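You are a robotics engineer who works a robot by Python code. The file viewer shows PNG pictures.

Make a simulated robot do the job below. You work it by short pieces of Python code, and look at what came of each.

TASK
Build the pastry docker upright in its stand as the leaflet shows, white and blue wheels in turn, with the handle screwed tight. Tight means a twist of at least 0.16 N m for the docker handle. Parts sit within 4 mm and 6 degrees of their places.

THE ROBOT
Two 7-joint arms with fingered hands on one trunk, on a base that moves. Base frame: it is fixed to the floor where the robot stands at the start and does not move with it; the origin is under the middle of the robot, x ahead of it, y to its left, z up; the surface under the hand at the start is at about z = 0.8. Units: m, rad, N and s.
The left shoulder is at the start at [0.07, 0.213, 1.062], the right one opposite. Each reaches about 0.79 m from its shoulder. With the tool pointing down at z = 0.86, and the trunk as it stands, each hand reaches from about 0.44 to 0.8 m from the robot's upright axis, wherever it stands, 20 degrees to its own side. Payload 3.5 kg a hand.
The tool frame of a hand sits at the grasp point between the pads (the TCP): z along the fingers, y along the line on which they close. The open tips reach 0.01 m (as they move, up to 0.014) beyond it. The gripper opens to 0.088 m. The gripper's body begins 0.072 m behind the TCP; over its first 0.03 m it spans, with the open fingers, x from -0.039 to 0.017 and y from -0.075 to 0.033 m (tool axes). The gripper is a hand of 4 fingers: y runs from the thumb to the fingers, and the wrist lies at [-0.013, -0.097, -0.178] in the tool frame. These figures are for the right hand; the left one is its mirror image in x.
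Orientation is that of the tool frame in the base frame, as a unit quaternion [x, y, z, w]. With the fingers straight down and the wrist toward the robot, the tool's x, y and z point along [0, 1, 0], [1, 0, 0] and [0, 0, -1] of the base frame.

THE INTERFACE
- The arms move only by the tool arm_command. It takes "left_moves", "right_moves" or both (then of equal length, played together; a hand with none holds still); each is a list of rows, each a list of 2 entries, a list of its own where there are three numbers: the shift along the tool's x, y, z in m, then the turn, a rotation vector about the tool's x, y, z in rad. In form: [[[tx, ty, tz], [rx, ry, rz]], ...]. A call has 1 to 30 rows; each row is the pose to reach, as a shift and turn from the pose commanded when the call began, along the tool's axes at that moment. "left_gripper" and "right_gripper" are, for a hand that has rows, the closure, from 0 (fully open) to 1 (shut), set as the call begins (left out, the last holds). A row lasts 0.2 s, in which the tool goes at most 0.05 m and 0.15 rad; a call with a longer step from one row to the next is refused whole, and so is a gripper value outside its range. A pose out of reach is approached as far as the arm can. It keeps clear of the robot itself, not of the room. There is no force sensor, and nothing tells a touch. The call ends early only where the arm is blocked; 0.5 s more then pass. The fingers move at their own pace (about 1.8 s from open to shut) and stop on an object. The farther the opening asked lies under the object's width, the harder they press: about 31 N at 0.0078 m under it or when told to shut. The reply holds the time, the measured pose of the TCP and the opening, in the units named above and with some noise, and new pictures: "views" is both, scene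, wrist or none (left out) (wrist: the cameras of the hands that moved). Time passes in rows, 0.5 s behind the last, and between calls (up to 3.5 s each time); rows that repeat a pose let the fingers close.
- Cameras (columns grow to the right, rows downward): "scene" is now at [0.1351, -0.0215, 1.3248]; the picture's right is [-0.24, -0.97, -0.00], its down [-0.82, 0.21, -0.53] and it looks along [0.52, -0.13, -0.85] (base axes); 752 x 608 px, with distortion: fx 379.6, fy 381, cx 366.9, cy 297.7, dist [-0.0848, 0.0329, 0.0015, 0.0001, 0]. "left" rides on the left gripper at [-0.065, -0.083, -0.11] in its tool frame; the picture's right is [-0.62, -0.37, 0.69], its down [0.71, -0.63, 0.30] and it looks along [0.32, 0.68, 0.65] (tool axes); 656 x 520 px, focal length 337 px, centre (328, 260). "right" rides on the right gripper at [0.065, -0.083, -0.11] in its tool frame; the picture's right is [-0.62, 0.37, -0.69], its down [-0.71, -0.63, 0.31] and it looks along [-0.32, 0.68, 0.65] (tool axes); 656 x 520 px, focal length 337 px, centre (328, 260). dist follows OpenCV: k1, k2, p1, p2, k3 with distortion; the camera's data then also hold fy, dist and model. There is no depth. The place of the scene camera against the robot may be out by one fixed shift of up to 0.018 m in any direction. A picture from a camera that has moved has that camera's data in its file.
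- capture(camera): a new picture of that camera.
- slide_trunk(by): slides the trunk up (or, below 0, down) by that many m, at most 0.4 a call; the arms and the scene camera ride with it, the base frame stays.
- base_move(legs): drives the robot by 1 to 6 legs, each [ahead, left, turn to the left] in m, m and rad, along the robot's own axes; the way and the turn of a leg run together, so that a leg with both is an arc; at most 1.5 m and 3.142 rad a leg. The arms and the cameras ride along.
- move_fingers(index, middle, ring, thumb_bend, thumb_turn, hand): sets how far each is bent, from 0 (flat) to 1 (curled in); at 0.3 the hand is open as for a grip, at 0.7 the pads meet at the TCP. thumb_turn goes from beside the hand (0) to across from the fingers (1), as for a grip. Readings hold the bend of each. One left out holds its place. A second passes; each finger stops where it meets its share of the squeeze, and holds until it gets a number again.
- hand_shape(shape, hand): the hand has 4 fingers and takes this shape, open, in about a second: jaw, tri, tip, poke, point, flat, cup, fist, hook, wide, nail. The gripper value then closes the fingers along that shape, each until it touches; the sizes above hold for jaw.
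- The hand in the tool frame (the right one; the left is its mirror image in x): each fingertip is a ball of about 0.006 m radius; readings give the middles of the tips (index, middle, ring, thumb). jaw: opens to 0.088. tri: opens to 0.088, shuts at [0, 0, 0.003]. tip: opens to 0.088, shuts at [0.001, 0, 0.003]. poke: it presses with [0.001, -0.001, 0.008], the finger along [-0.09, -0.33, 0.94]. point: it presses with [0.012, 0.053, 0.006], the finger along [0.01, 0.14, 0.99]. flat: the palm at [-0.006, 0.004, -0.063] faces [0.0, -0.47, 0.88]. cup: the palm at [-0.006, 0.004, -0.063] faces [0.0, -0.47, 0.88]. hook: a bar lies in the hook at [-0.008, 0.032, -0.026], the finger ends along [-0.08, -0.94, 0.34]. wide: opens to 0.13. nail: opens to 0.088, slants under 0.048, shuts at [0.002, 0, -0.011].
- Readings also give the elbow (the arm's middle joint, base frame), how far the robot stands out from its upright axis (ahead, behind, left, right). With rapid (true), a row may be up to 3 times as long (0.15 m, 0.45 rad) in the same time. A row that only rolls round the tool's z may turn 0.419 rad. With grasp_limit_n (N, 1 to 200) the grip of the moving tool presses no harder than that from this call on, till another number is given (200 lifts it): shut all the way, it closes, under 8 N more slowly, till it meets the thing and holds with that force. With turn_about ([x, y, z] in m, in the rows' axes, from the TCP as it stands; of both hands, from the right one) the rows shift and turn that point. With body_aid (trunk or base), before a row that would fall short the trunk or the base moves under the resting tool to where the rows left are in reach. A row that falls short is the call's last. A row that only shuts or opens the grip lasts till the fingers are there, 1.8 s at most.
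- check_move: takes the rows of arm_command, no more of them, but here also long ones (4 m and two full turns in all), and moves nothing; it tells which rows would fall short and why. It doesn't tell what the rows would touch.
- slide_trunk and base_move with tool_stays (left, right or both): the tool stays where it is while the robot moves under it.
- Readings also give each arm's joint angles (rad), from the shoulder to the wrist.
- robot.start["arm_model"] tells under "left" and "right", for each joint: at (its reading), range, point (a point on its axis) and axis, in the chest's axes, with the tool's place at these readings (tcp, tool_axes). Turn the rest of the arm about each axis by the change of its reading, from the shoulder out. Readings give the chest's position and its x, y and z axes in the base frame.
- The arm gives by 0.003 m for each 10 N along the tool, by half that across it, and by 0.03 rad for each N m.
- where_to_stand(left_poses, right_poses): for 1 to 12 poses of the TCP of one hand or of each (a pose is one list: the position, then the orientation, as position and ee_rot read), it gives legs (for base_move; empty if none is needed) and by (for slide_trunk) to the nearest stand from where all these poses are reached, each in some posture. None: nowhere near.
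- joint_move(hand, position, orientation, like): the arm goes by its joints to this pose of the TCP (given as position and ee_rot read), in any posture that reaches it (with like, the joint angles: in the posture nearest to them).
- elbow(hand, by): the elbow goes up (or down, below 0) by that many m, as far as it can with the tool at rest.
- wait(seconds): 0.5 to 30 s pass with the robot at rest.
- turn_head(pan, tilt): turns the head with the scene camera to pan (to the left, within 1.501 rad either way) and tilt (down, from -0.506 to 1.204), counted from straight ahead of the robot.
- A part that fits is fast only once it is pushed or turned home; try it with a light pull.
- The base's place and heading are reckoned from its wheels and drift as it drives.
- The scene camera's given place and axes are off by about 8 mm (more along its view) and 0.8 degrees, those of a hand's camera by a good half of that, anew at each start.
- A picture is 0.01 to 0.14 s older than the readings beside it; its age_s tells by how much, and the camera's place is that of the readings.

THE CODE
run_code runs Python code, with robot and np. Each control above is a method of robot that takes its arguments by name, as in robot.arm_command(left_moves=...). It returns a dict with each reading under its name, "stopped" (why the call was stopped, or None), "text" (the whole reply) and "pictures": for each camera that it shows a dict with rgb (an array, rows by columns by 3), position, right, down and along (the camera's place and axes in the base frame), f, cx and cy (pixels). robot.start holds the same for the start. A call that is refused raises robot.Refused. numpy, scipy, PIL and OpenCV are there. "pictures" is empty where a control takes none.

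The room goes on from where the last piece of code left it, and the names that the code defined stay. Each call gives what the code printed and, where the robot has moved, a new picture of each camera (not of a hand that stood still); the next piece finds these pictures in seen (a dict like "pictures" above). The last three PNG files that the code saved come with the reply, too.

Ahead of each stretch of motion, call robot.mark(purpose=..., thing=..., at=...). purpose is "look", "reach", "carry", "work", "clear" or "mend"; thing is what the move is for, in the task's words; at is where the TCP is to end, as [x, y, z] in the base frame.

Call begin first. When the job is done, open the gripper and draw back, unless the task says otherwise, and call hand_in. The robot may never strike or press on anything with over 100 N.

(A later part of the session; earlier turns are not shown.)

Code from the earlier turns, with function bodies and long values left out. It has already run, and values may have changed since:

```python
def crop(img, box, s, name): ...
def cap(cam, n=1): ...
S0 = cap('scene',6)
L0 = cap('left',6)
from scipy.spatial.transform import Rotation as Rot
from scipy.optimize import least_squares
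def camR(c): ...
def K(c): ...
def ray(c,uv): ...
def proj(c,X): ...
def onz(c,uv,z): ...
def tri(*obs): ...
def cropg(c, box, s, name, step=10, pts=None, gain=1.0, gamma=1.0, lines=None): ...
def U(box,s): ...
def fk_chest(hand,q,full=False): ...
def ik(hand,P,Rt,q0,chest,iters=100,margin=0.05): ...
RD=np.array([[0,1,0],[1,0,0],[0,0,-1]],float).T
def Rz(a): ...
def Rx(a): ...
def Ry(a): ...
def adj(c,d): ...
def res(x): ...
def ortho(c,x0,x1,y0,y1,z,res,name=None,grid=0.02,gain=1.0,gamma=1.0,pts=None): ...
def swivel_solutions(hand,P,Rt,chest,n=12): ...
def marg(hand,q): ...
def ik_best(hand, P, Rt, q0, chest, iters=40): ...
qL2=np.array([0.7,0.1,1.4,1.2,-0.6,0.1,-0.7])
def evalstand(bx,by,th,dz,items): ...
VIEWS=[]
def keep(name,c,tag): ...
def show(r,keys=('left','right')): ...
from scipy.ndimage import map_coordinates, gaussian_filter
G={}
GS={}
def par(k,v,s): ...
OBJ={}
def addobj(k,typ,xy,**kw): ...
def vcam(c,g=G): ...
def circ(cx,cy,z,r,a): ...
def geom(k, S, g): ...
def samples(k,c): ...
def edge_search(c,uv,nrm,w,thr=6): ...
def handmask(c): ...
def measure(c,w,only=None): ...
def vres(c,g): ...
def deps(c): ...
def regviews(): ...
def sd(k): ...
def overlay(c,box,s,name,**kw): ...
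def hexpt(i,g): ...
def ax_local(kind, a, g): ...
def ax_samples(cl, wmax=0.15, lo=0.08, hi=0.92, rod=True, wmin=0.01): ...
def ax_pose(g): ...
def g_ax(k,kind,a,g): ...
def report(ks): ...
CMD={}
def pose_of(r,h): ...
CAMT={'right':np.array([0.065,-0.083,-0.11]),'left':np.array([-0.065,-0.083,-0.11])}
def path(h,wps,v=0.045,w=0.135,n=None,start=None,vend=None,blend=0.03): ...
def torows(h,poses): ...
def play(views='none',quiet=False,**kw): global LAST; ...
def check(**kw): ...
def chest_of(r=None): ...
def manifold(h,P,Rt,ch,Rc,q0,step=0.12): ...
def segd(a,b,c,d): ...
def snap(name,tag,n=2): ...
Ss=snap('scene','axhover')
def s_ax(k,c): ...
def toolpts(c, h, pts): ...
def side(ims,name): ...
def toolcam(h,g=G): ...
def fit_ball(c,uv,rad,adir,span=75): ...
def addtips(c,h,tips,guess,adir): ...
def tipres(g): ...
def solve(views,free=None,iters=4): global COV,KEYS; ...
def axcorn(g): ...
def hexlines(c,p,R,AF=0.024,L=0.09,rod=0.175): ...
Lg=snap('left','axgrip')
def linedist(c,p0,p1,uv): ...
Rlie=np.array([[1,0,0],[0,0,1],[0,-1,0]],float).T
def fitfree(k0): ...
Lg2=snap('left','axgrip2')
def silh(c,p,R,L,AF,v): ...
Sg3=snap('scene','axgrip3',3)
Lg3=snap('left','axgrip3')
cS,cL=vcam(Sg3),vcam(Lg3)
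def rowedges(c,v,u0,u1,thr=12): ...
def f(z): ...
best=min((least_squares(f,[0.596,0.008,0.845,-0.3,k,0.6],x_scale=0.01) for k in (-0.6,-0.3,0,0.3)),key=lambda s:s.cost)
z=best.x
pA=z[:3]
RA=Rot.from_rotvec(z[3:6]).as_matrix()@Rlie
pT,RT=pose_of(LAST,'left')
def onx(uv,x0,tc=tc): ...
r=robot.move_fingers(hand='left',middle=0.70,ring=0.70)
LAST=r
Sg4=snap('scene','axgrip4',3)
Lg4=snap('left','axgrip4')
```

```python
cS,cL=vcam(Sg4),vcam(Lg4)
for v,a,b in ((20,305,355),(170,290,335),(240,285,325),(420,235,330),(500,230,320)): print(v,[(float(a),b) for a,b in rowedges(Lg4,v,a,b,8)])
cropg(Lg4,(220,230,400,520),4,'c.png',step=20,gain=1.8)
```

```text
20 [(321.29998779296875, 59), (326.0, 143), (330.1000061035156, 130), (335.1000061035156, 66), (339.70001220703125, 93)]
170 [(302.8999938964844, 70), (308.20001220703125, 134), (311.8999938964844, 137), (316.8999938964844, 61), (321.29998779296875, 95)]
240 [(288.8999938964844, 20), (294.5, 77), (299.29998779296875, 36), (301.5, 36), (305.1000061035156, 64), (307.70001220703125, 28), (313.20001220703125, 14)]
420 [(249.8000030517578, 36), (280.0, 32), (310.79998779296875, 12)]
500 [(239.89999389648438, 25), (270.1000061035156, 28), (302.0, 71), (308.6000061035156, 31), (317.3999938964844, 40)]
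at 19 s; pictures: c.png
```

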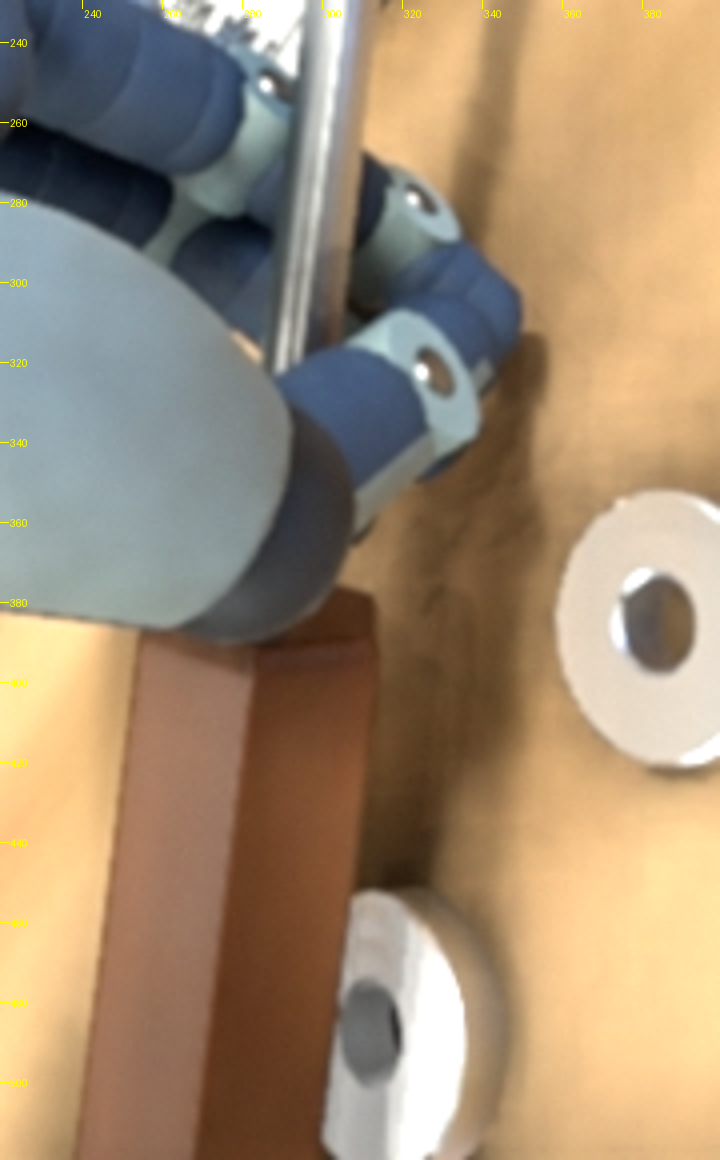

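```python
def f(z):
    p=z[:3]; R=Rot.from_rotvec(z[3:6]).as_matrix()@Rlie; L=0.088; w=R[:,2]; h_=0.024/np.sqrt(3)
    r=list((proj(cS,p+w*0.174)-(300.3,208.2))/1.0)+[linedist(cS,p,p+w*0.17,(260.5,252))]+list((proj(cS,p-w*L)-(215,304.5))/1.5)
    r+=[linedist(cL,p,p+w*0.08,(330.5,20)),linedist(cL,p,p+w*0.08,(312.1,170))]
    for v,a,b,m in ((420,249.8,310.8,280),(500,239.9,302,270.1)):
        u=silh(cL,p,R,L,0.024,v); r+=[u.min()-a,u.max()-b,np.abs(u-m).min()/2]
    ring=proj(cL,np.array([[h_*np.cos(i*np.pi/3),h_*np.sin(i*np.pi/3),0] for i in range(6)])@R.T+p)
    for uv in ((283,391),(312.5,389.5),(312.5,379.5)): r+=list((ring[np.linalg.norm(ring-uv,axis=1).argmin()]-uv)/2)
    return np.array(r)
best=min((least_squares(f,[0.58,0.012,0.83,-0.2,k,0.5],x_scale=0.01) for k in (-0.6,-0.3,0,0.3)),key=lambda s:s.cost); z=best.x; print(z,best.fun)
pA=z[:3]; RA=Rot.from_rotvec(z[3:6]).as_matrix()@Rlie
print(RA,'bottom',pA-RA[:,2]*0.088,'tip',pA+RA[:,2]*0.174,'yaw',np.degrees(np.arctan2(RA[0,2],-RA[1,2])))
pT,RT=pose_of(LAST,'left'); print('in tool',RT.T@(pA-pT),RT.T@RA[:,2])
# has the box or the washer moved?
d=np.abs(np.asarray(Sg4['rgb'],float)-np.asarray(Ss['rgb'],float)).mean(2)
side([cropg(Ss,(130,260,280,380),5,None,step=20,gain=1.4),cropg(Sg4,(130,260,280,380),5,None,step=20,gain=1.4)],'a.png')
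ortho(vcam(Ss),0.42,0.68,-0.05,0.2,0.801,0.0003,'b.png',grid=0.02,gain=1.5)
```

```text
[ 0.5795  0.0128  0.83   -0.0899 -0.3938  0.5549] [-0.5339  0.7977 -0.6521 -0.419   0.4655  0.1736  0.2574 -0.0742  0.2136  0.0231 -0.321  -0.5686  0.0072  0.1908  0.6066  1.1121 -0.2394  0.8576 -0.7376]
[[ 0.7775 -0.3876  0.4953]
 [ 0.5294 -0.022  -0.8481]
 [ 0.3396  0.9216  0.1881]] bottom [0.5359 0.0874 0.8135] tip [ 0.6656 -0.1348  0.8628] yaw 30.285766022476714
in tool [ 0.0233 -0.0129 -0.0126] [-0.7682  0.6102 -0.1938]
at 19 s; pictures: a.png, b.png
```

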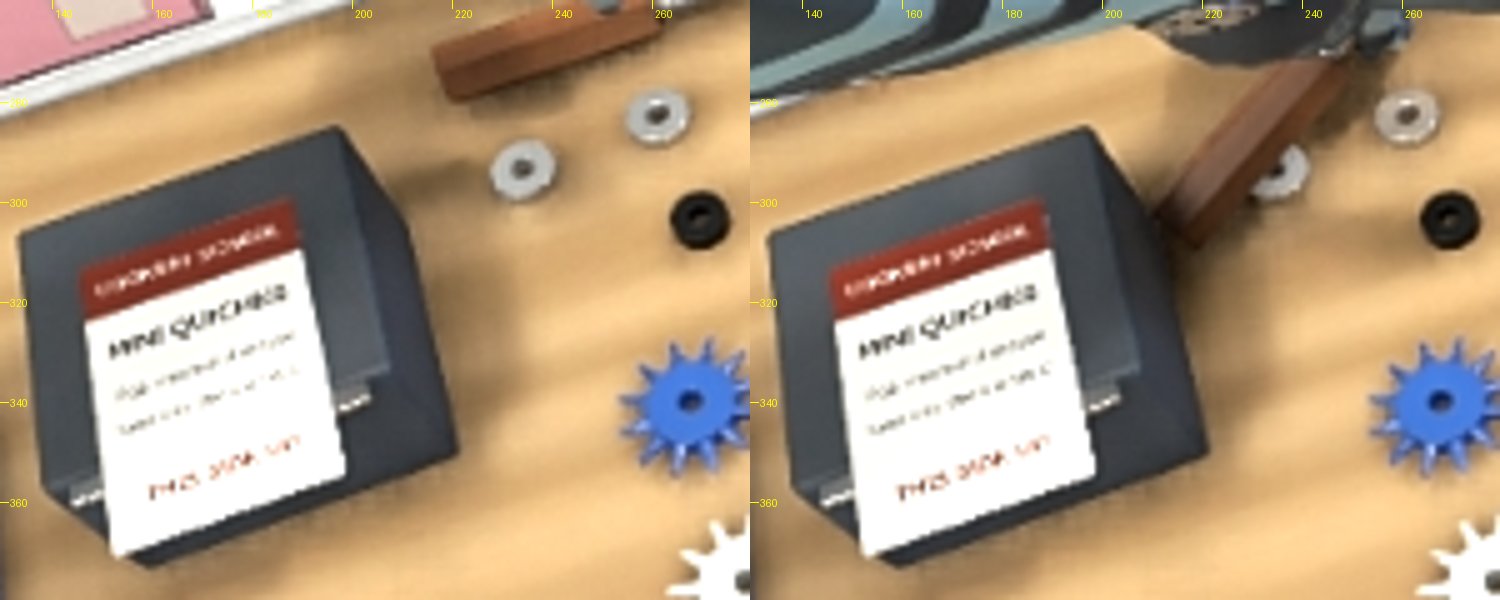

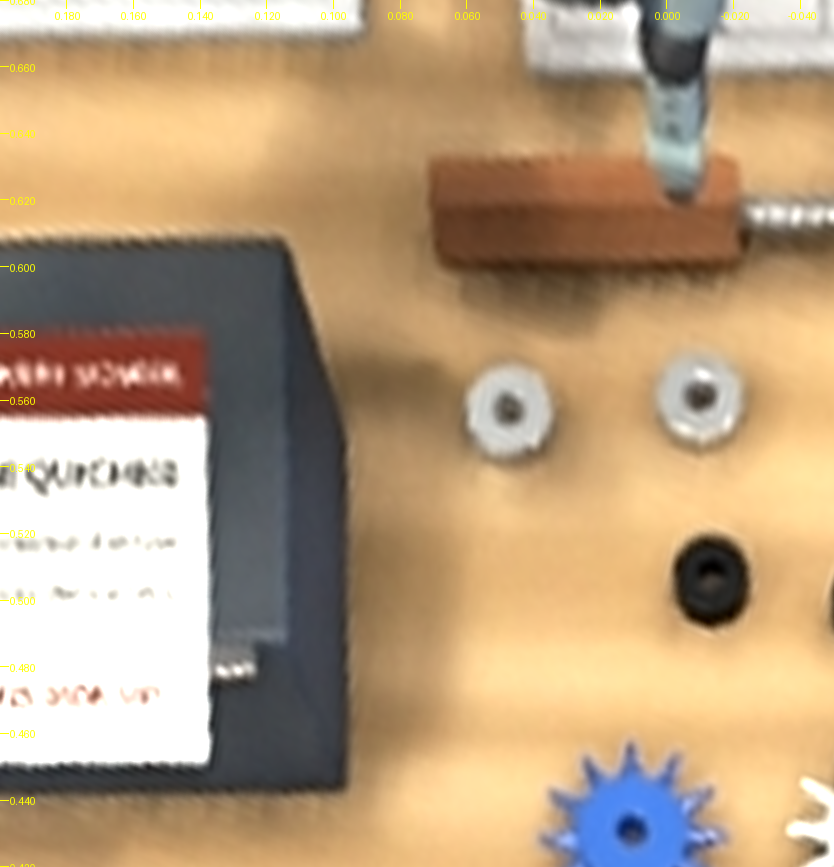

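```python
robot.mark(purpose='mend',thing='axle',at=[0.57,0.015,0.87])
r=play(left=path('left',[((0.5795,-0.018,0.8168),Rz(-8)@RD)],v=0.005,w=0.07))
r=play(left=[CMD['left']],left_gripper=0.78)
print(r['left_fingertips'],r['left_bend'])
Sg5=snap('scene','axdown',3); Lg5=snap('left','axdown'); Sg5['M']=[]; Lg5['M']=[]
cropg(Sg5,(190,190,340,325),8,'a.png',step=20,gain=1.3)
```

```text
left t 20.5 at [ 0.579  -0.017   0.8178] err mm [-0.5  1.   1. ] rot mrad [ 2.  4. -3.] w 0.0001 q [1.861, -0.072, 0.401, 1.351, 0.403, 0.154, -0.017] elb [0.3402, 0.1203, 1.2257] chest z 1.1689
left t 21.3 at [ 0.579  -0.0167  0.8178] err mm [-0.5  1.3  1. ] rot mrad [ 5.  4. -3.] w 0.0177 q [1.861, -0.072, 0.401, 1.351, 0.403, 0.154, -0.017] elb [0.3402, 0.1203, 1.2257] chest z 1.1689
[[-0.0049, 0.0162, 0.0031], [0.0089, 0.0149, 0.0031], [0.0236, 0.0162, 0.0], [-0.0006, -0.0157, 0.0028]] [0.61, 0.62, 0.61, 0.63, 1.0]
at 21 s; pictures: scene, left, a.png
```

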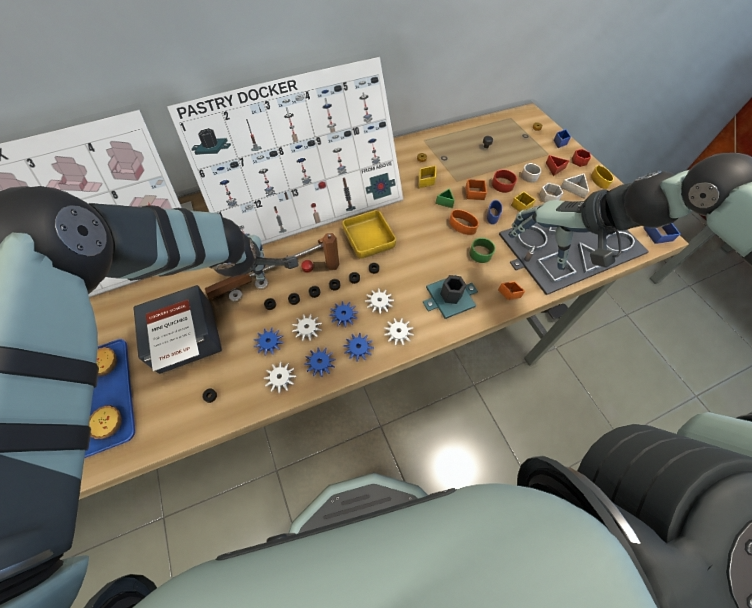

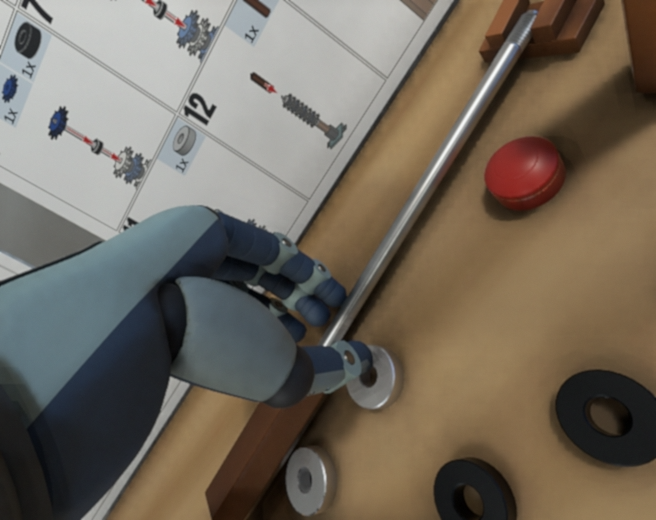

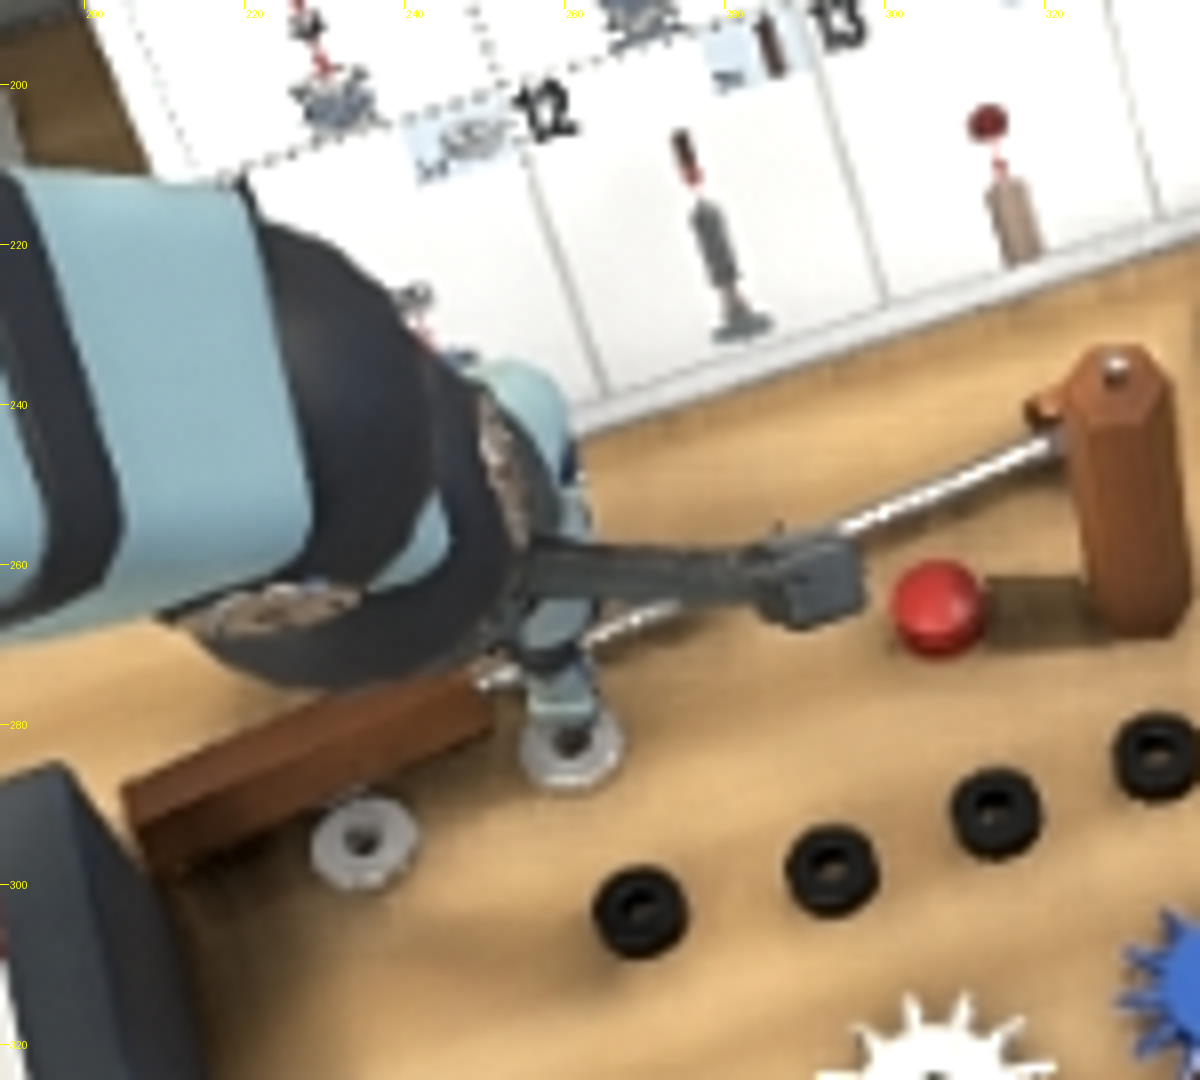

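```python
for c in (Lg4,Lg5):
    c['skip']=('wa1','wa2'); measure(c,5)
print(solve(VIEWS))
for w in (3,2):
    for c in (Lg4,Lg5): measure(c,w)
    print(solve(VIEWS))
report(['zt','spH','spR','s1x','s1y','stx','sty']+[f'm_left{i}' for i in range(6)])
overlay(Lg5,(190,280,656,520),3,'a.png',gain=1.7)
cropg(Lg5,(440,0,640,130),5,'b.png',gain=1.5,step=20)
for v,a,b in ((100,455,505),(200,385,440),(290,335,385),(460,210,295),(500,195,275)): print(v,[(round(float(a),1),b) for a,b in rowedges(Lg5,v,a,b,8)])
```

```text
0.26415289388918256
0.26414664307378616
0.2643449306487624
zt 0.8016(1.2), spH 0.0080(0.2), spR 0.0111(0.0), s1x 0.5029(0.9), s1y -0.0136(0.7), stx 0.3826(1.0), sty -0.3492(0.6), m_left0 0.0020(0.5), m_left1 -0.0019(0.5), m_left2 -0.0005(1.1), m_left3 -0.0041(2.3), m_left4 0.0019(2.0), m_left5 -0.0014(2.1)
100 [(474.3, 113), (479.6, 114), (491.2, 40)]
200 [(412.6, 77), (419.6, 78), (427.9, 42)]
290 [(345.3, 43), (350.7, 25), (356.4, 36), (363.3, 40), (371.6, 49)]
460 [(223.8, 66), (279.2, 8), (281.9, 23), (285.5, 42), (288.9, 68)]
500 [(206.3, 81), (223.0, 19), (259.3, 16)]
at 21 s; pictures: a.png, b.png
```

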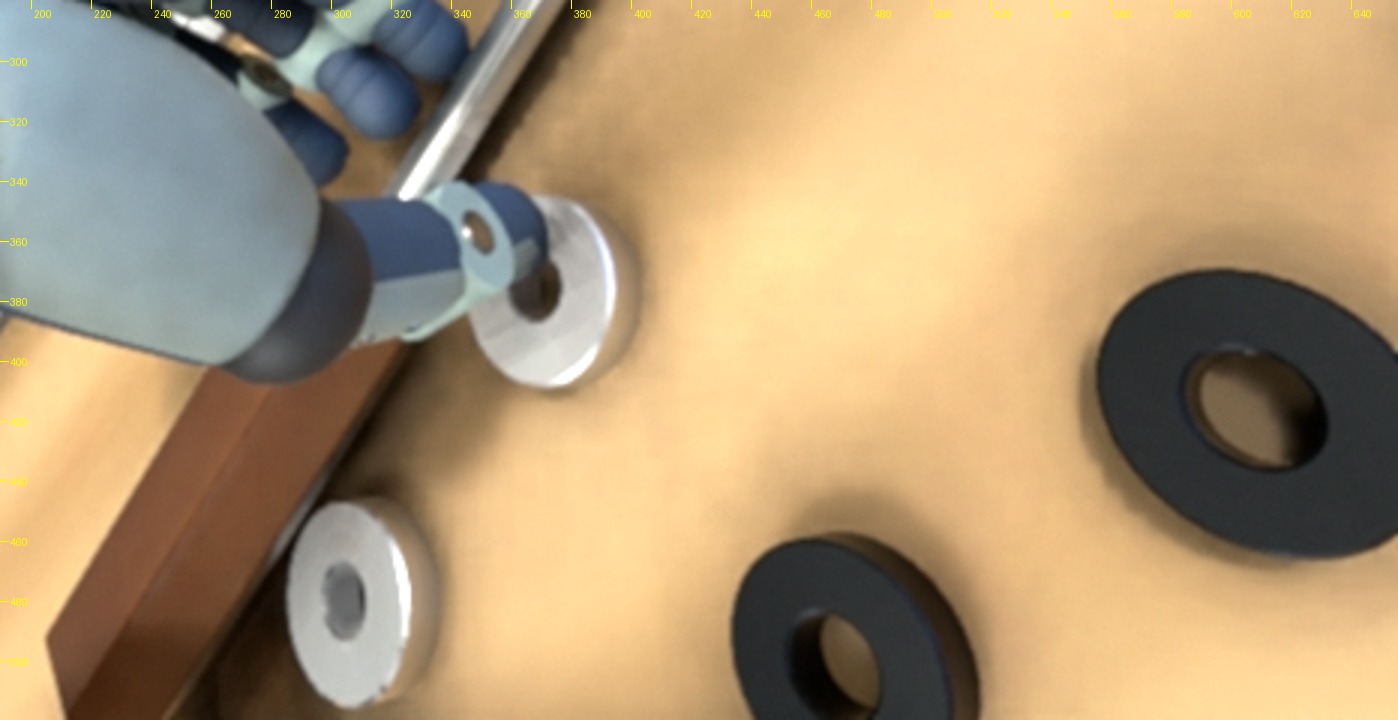

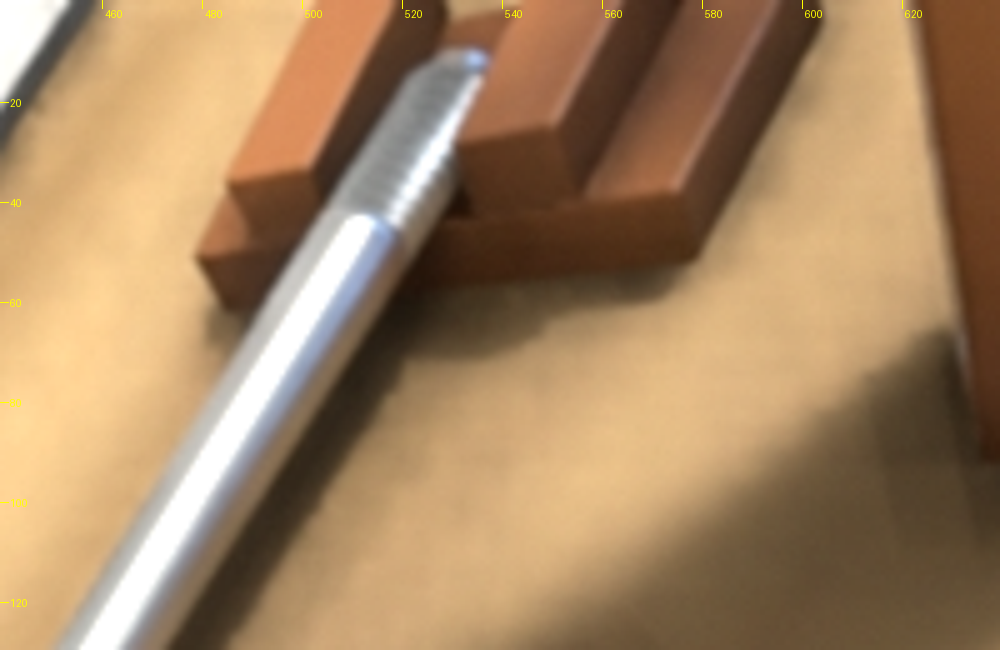

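```python
def outlines(c,ks):
    q=vcam(c); Ls=[]; a=np.linspace(0,2*np.pi,40)
    for k in ks:
        t=OBJ[k]['typ']; R_=G[t+'R']; H_=G[t+'H']
        for zz in (0,H_): Ls.append(proj(q,circ(G[k+'x'],G[k+'y'],G['zt']+zz,R_,a)))
    return Ls
cropg(Lg5,(190,280,656,520),3,'a.png',gain=1.7,step=20,lines=outlines(Lg5,['s1','s2','wa1','wa2']))
print([(k,len(S)) for k,S,m,n in Lg5['M']],[(k,len(S)) for k,S,m,n in Lg4['M']])
print(Lg5['position'],Lg5['age_s'],pose_of(LAST,'left')[0]+pose_of(LAST,'left')[1]@CAMT['left'])
```

```text
[] []
[ 0.4897 -0.0701  0.928 ] 0.041 [ 0.488  -0.0697  0.9279]
at 21 s; pictures: a.png
```

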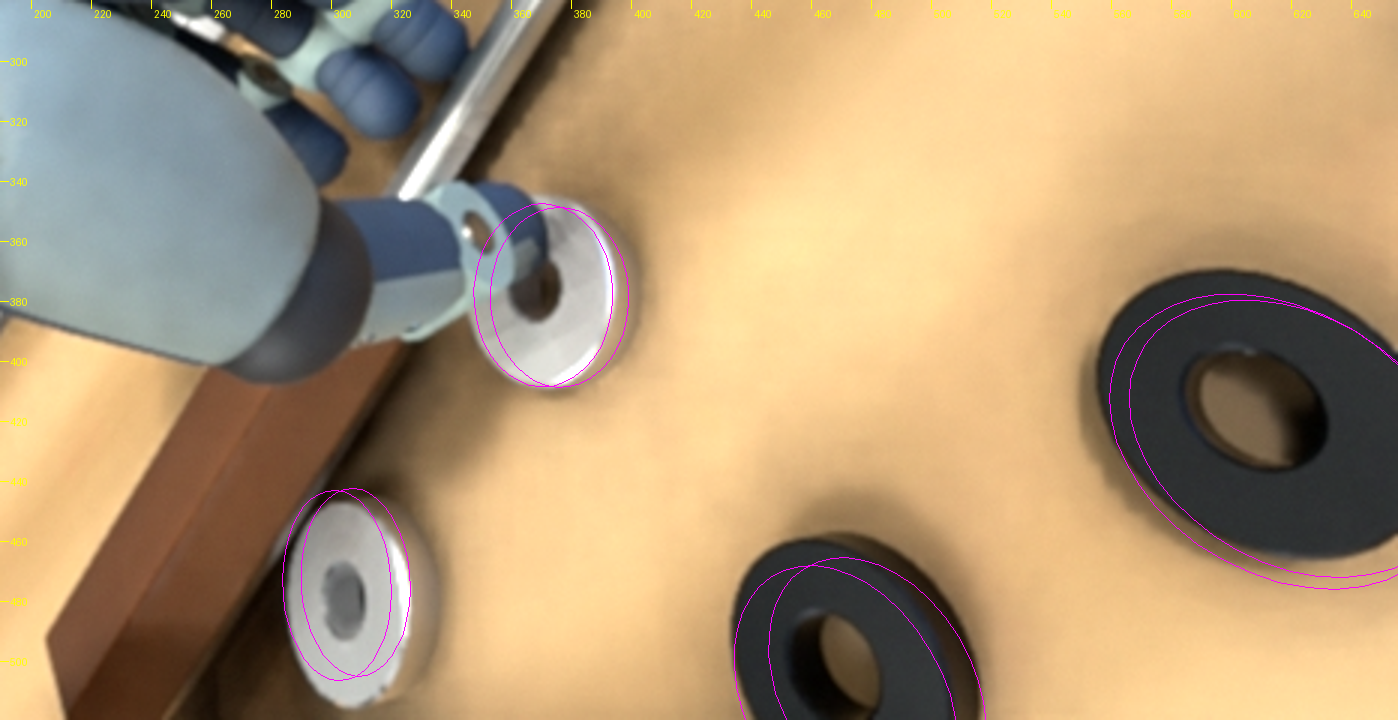

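```python
for k in GS:
    if k.startswith('v'): GS[k]=0.0008 if int(k[-1])<3 else 0.002
def regviews():
    for i,c in enumerate(VIEWS):
        if 'vid' not in c:
            c['vid']=i
            for j in range(6): par(f'v{i}_{j}',0,0.0008 if j<3 else 0.002)
def measure(c,w,only=None,frac=0.3):
    q=vcam(c); M=[]; hm=handmask(c); H,W=hm.shape
    for k,o in OBJ.items():
        if c['vid']>=o['gone'] or c['vid']<o.get('born',-1) or k in c.get('skip',()): continue
        if only is not None and k not in only: continue
        S=samples(k,q)
        if S is None or len(S)<2: continue
        X=geom(k,S,G)
        if ((X-q['position'])@q['along']).min()<0.03: continue
        uv=proj(q,X); t=proj(q,geom(k,S+[0,1e-3],G))-uv; t/=np.linalg.norm(t,axis=1)[:,None]; n=np.c_[-t[:,1],t[:,0]]
        m,ok=edge_search(c,uv,n,w)
        ui=np.clip(np.round(uv).astype(int),0,[W-1,H-1])
        if not o.get('nomask'): ok&=hm[ui[:,1],ui[:,0]]==0
        if ok.sum()>=max(4,frac*len(S)): M.append((k,S[ok],m[ok],n[ok]))
    c['M']=M; return M
# the washers' shiny sides mislead the outline fit: drop them from the calibration
for c in VIEWS:
    c['M']=[m for m in c.get('M',[]) if m[0] not in('wa1','wa2','ax')]; c['skip']=tuple(c.get('skip',()))+('wa1','wa2','ax')
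near=[Lg,Lg2,Lg3,Lg4,Lg5]
for w in (12,5,3):
    for c in (Lg4,Lg5): measure(c,w)
    print(solve(VIEWS,iters=6))
report(['zt','spH','spR','s1x','s1y','stx','sty']+[f'm_left{i}' for i in range(6)]+[f"v{c['vid']}_{i}" for c in (Lg4,Lg5) for i in range(6)])
cropg(Lg5,(190,280,656,520),3,'a.png',gain=1.7,step=20,lines=outlines(Lg5,['s1','s2','wa1','wa2']))
cropg(Lg4,(190,280,656,520),3,'b.png',gain=1.7,step=20,lines=outlines(Lg4,['s1','s2','wa1','wa2']))
```

```text
0.237380023186233
0.2384020470756244
0.2393878081340109
zt 0.7995(1.2), spH 0.0080(0.2), spR 0.0112(0.0), s1x 0.5049(1.1), s1y -0.0136(0.7), stx 0.3829(1.2), sty -0.3496(0.7), m_left0 0.0020(0.6), m_left1 -0.0016(0.5), m_left2 -0.0000(1.3), m_left3 -0.0028(2.5), m_left4 0.0008(2.5), m_left5 0.0001(2.5), v21_0 -0.0008(0.5), v21_1 -0.0006(0.6), v21_2 -0.0000(0.6), v21_3 -0.0003(1.8), v21_4 -0.0009(1.9), v21_5 0.0002(1.8), v23_0 0.0005(0.5), v23_1 0.0008(0.5), v23_2 0.0002(0.6), v23_3 -0.0005(1.8), v23_4 -0.0002(1.9), v23_5 0.0011(1.8)
at 21 s; pictures: a.png, b.png
```

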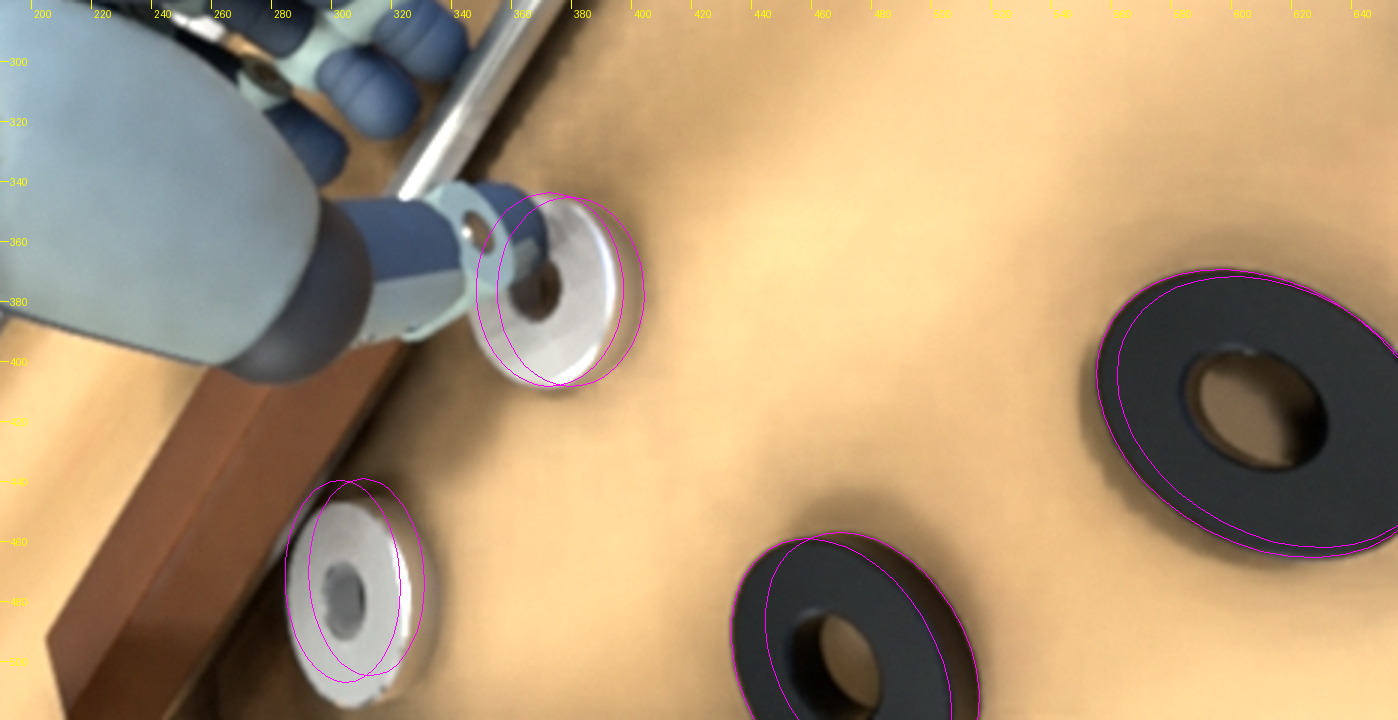

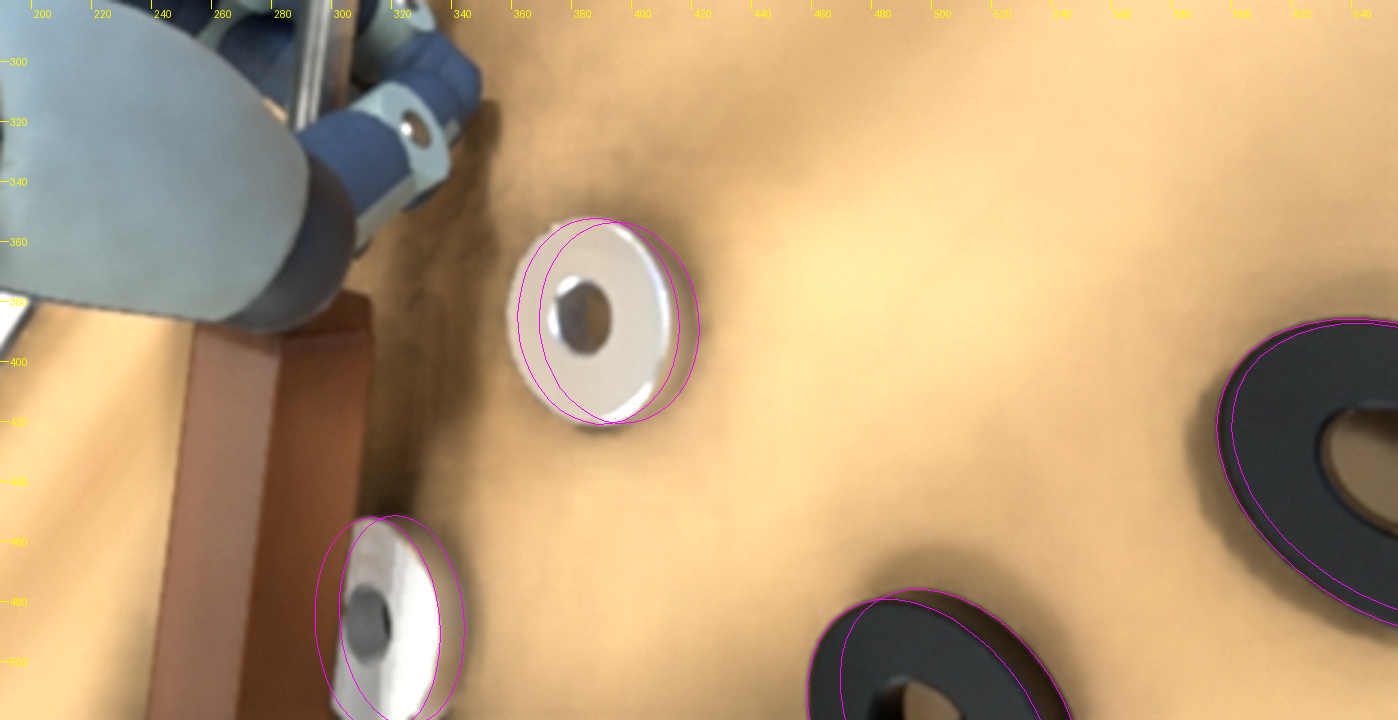

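```python
cS,cL=vcam(Sg5),vcam(Lg5)
ZT=0.800
def lie(z): return np.array([z[0],z[1],ZT+0.012]),Rot.from_rotvec([0,0,z[2]]).as_matrix()@Rlie
def f(z):
    p,R=lie(z); L=z[3]; w=R[:,2]; h_=0.024/np.sqrt(3)
    hx=lambda i,ww: p+R@[h_*np.cos(i*np.pi/3),h_*np.sin(i*np.pi/3),ww]
    r=[linedist(cL,p,p+w*0.1,(477.7,100)),linedist(cL,p,p+w*0.1,(361.2,290))]
    r+=list((proj(cL,p+w*z[4])-(533,9.5))/2)
    r+=[linedist(cL,hx(1,0),hx(1,-L),(223.8,460)),linedist(cL,hx(2,0),hx(2,-L),(223,500)),linedist(cL,hx(3,0),hx(3,-L),(259.3,500))/2]
    r+=list(proj(cL,hx(1,-L))-(204.8,492))
    r+=list((proj(cS,hx(1,-L))-(204.8,287.3))/0.7)+list((proj(cS,hx(3,0))-(250.7,280))/0.7)
    return np.r_[r,(L-0.088)/0.002,(z[4]-0.174)/0.002]
s=least_squares(f,[0.578,0.012,0.15,0.088,0.174],x_scale=0.01); z=s.x; print(z,s.fun)
pA,RA=lie(z); print('bottom',pA-RA[:,2]*z[3],'tip',pA+RA[:,2]*z[4],np.degrees(z[2]))
cropg(Lg5,(190,280,420,520),4,'a.png',step=20,gain=1.7,lines=hexlines(cL,pA,RA,0.024,z[3],0.08))
cropg(Sg5,(190,230,340,315),8,'b.png',step=20,gain=1.3,lines=hexlines(cS,pA,RA,0.024,z[3],z[4]))
YAW=np.degrees(z[2]); RG=Rz(YAW)@Ry(20)@RD; print(RG)
ch,Rc=chest_of()
def ikw(h,P,R,q0,dz=0):
    q,e=ik_best(h,Rc.T@(np.array(P)-ch-[0,0,dz]),Rc.T@R,q0,np.zeros(3)); return np.round(q,2),round(e,4),round(marg(h,q),2),np.round(Rc@fk_chest(h,q,True)[2][3]+ch+[0,0,dz],2)
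print(ikw('left',pA-RA[:,2]*0.02,RG,LAST['left_joint angles']))
for yw in (-40,-30,-20,0,20,30,40): print(yw,ikw('left',(0.383,-0.35,0.88),Rz(yw)@Rx(-90)@RD,qL2))
```

```text
[0.5801 0.0075 0.1105 0.0859 0.1745] [-0.1578  0.7744  0.2824  0.2695 -0.3155  0.4996 -1.0847 -0.8941  0.4968  1.3888 -0.2142  1.2432  0.6413 -1.0492  0.2302]
bottom [0.5706 0.0929 0.812 ] tip [ 0.5993 -0.1659  0.812 ] 6.329021783364712
[[-0.1102  0.934  -0.3399]
 [ 0.9939  0.1036 -0.0377]
 [ 0.     -0.342  -0.9397]]
(array([ 1.68,  0.05,  0.68,  0.94,  0.77, -0.29, -0.22]), np.float64(0.0), np.float64(0.45), array([0.35, 0.15, 1.18]))
-40 (array([ 0.91, -0.26,  1.66,  0.51,  0.05, -0.73, -0.71]), np.float64(0.0), np.float64(0.14), array([0.26, 0.06, 1.  ]))
-30 (array([ 0.86, -0.12,  1.57,  0.84, -0.18, -0.4 , -0.62]), np.float64(0.0), np.float64(0.28), array([0.27, 0.1 , 0.98]))
-20 (array([ 0.81, -0.08,  1.53,  1.  , -0.33, -0.15, -0.64]), np.float64(0.0), np.float64(0.32), array([0.26, 0.11, 0.97]))
0 (array([ 0.67, -0.15,  1.51,  1.08, -0.65,  0.2 , -0.82]), np.float64(0.0), np.float64(0.25), array([0.23, 0.09, 0.94]))
20 (array([ 0.57, -0.38,  1.42,  0.84, -1.02,  0.4 , -0.92]), np.float64(0.0016), np.float64(0.02), array([0.18, 0.04, 0.95]))
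30 (array([ 0.65, -0.38,  1.2 ,  0.84, -1.22,  0.71, -0.88]), np.float64(0.0416), np.float64(0.02), array([0.19, 0.04, 0.95]))
40 (array([ 0.63, -0.38,  1.21,  0.85, -1.36,  0.77, -1.  ]), np.float64(0.0738), np.float64(0.02), array([0.18, 0.04, 0.95]))
at 21 s; pictures: a.png, b.png
```

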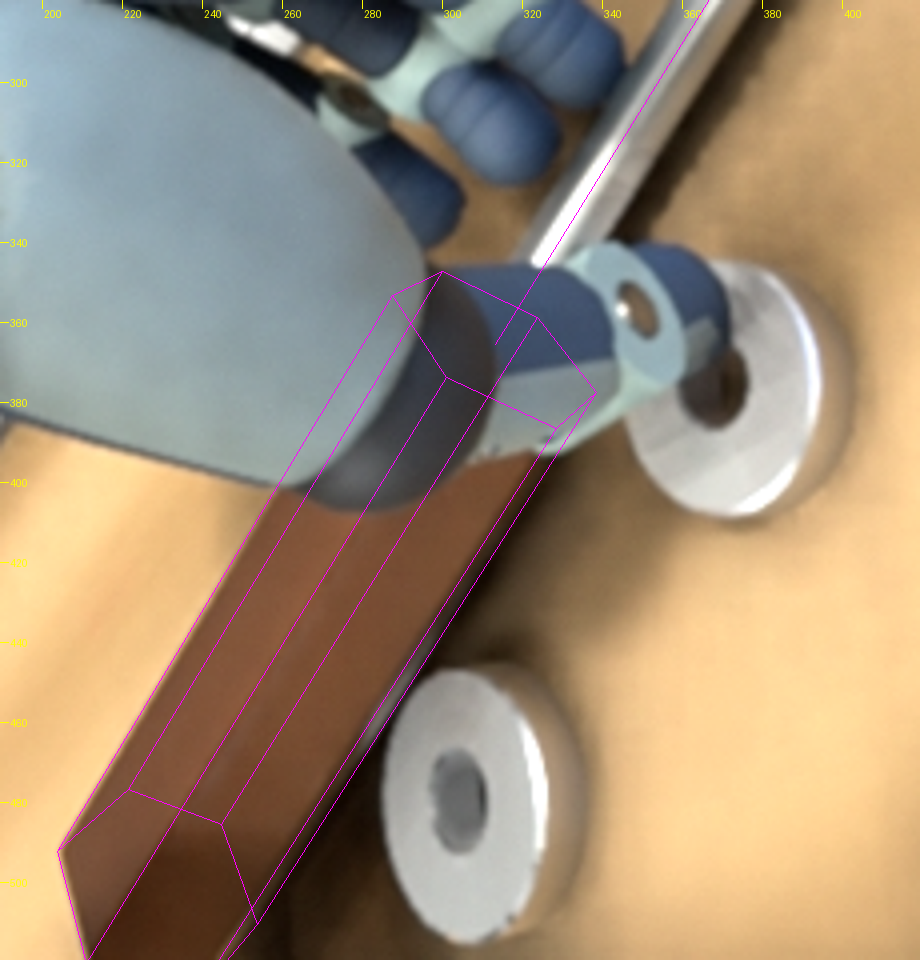

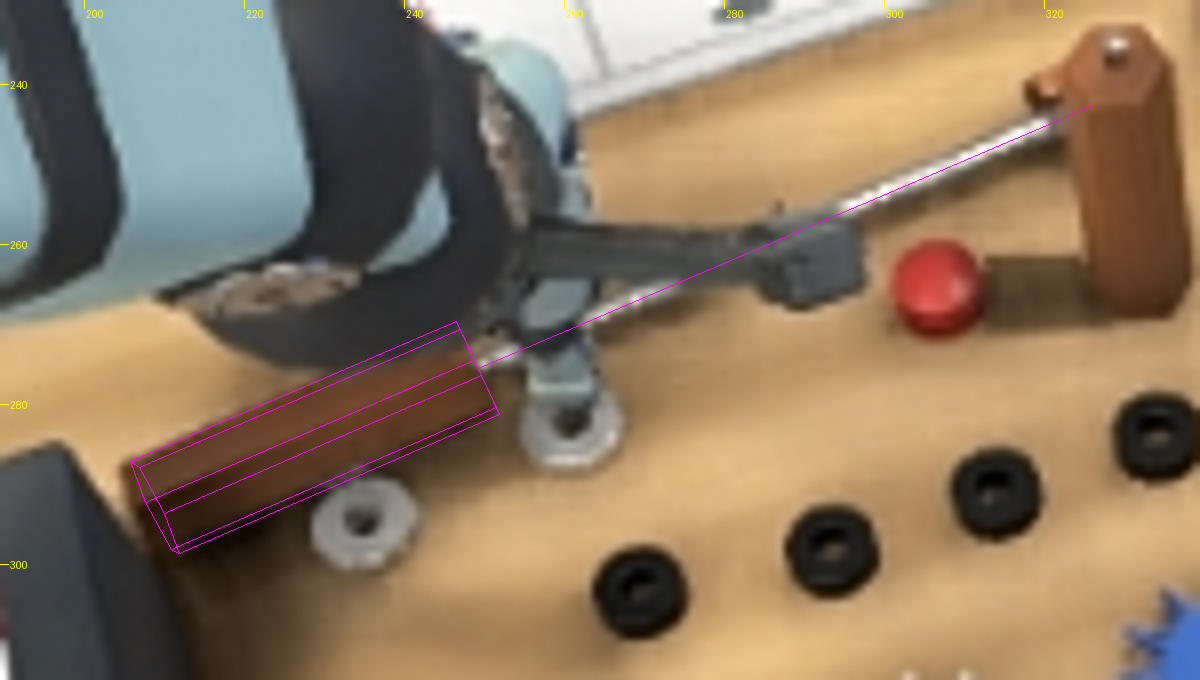

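```python
PG=pA-RA[:,2]*0.017
robot.mark(purpose='mend',thing='axle',at=[float(a) for a in PG])
hover=PG+[0.006,0,0.04]
r=play(left=path('left',[((0.580,-0.017,0.85),Rz(-6)@RD),(hover,RG)],v=0.025,w=0.12,blend=0.015))
r=robot.hand_shape(hand='left',shape='tri'); LAST=r
print(r['left_fingertips'],r['left_bend'],r['left_gripper_width'],r['left_position'])
Lt=snap('left','tri'); Lt['skip']=('wa1','wa2'); Lt['M']=[]
cropg(Lt,(150,150,656,520),2.6,'a.png',step=20,gain=1.7,lines=hexlines(vcam(Lt),pA,RA,0.024,0.087,0.1)+outlines(Lt,['s1','s2','s3']))
```

```text
left t 23.1 at [0.5842 0.0238 0.8521] err mm [-0.  -0.6  0.1] rot mrad [ 5.  2. -2.] w 0.0183 q [1.864, -0.031, 0.414, 1.068, 0.546, -0.447, 0.017] elb [0.3437, 0.1302, 1.2303] chest z 1.1689
[[-0.007, 0.0491, 0.003], [0.0071, 0.0492, 0.0024], [0.021, -0.0071, -0.0429], [0.0006, -0.049, 0.0008]] [0.31, 0.31, 0.93, 0.36, 0.98] 0.0813 [0.5843, 0.0238, 0.8522]
at 24 s; pictures: scene, left, a.png
```

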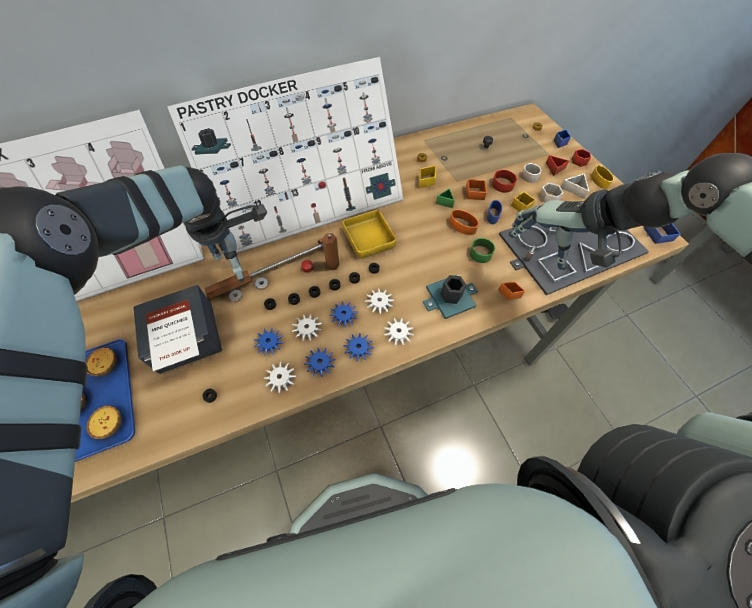

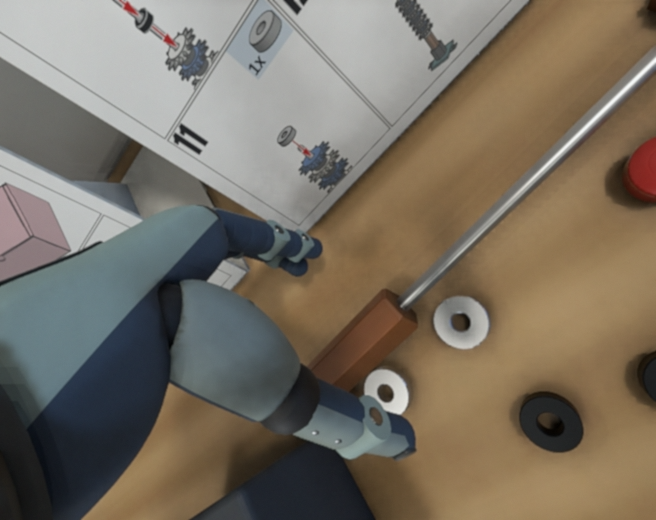

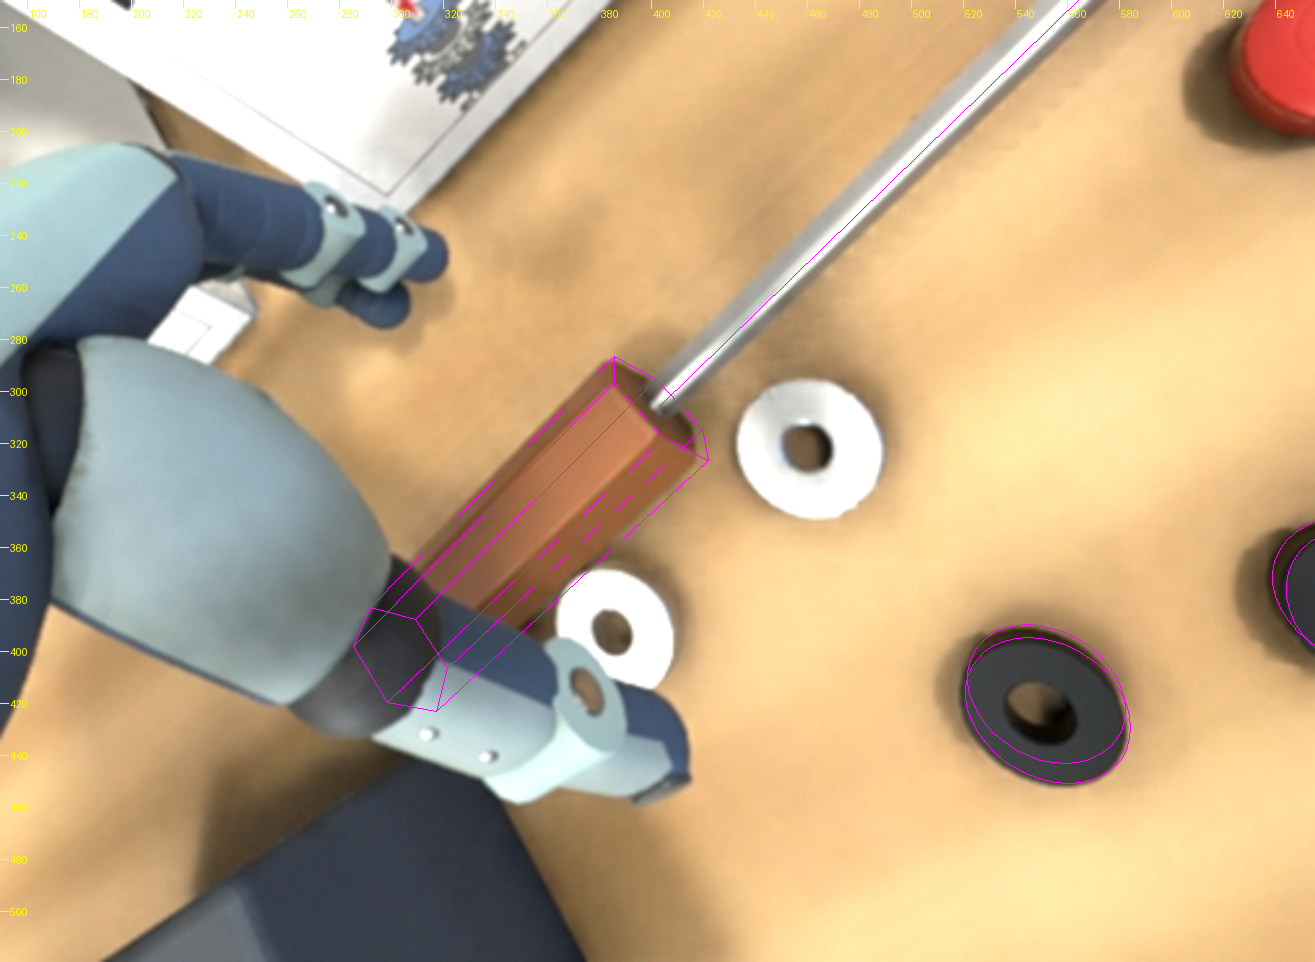

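```python
dh=Rz(YAW)@[1,0,0]
Pg=np.array([PG[0],PG[1],ZT+0.016])+dh*0.0021
robot.mark(purpose='reach',thing='axle',at=[float(a) for a in Pg])
ps=[CMD['left']]*2+path('left',[(Pg+dh*0.001+[0,0,0.014],RG),(Pg,RG)],v=0.009,blend=0.006)
r=play(left=ps,left_gripper=0.615)
print(r['left_fingertips'],r['left_bend'])
Lt2=snap('left','tri2'); Lt2['M']=[]
pT,RT=pose_of(r,'left'); print([np.round(1000*np.array([(pT+RT@t-pA)@dh,(pT+RT@t)[2]-ZT]),1) for t in np.array(r['left_fingertips'])])
cropg(Lt2,(230,240,430,440),6,'a.png',step=20,gain=1.7,lines=hexlines(vcam(Lt2),pA,RA,0.024,0.087,0.05))
```

```text
left t 27.4 at [0.5809 0.0264 0.8174] err mm [0.6 1.8 1.4] rot mrad [ 7. -1. -4.] w 0.0337 q [1.782, -0.042, 0.4, 1.031, 0.522, -0.401, 0.024] elb [0.3442, 0.1279, 1.2048] chest z 1.1689
[[-0.0066, 0.023, 0.0046], [0.0073, 0.0229, 0.003], [0.021, -0.0063, -0.0453], [0.0001, -0.0226, 0.0022]] [0.54, 0.54, 0.95, 0.54, 1.0]
[array([22.9,  5.2]), array([23.4,  6.8]), array([12.4, 62.3]), array([-19.1,  23. ])]
at 27 s; pictures: scene, left, a.png
```

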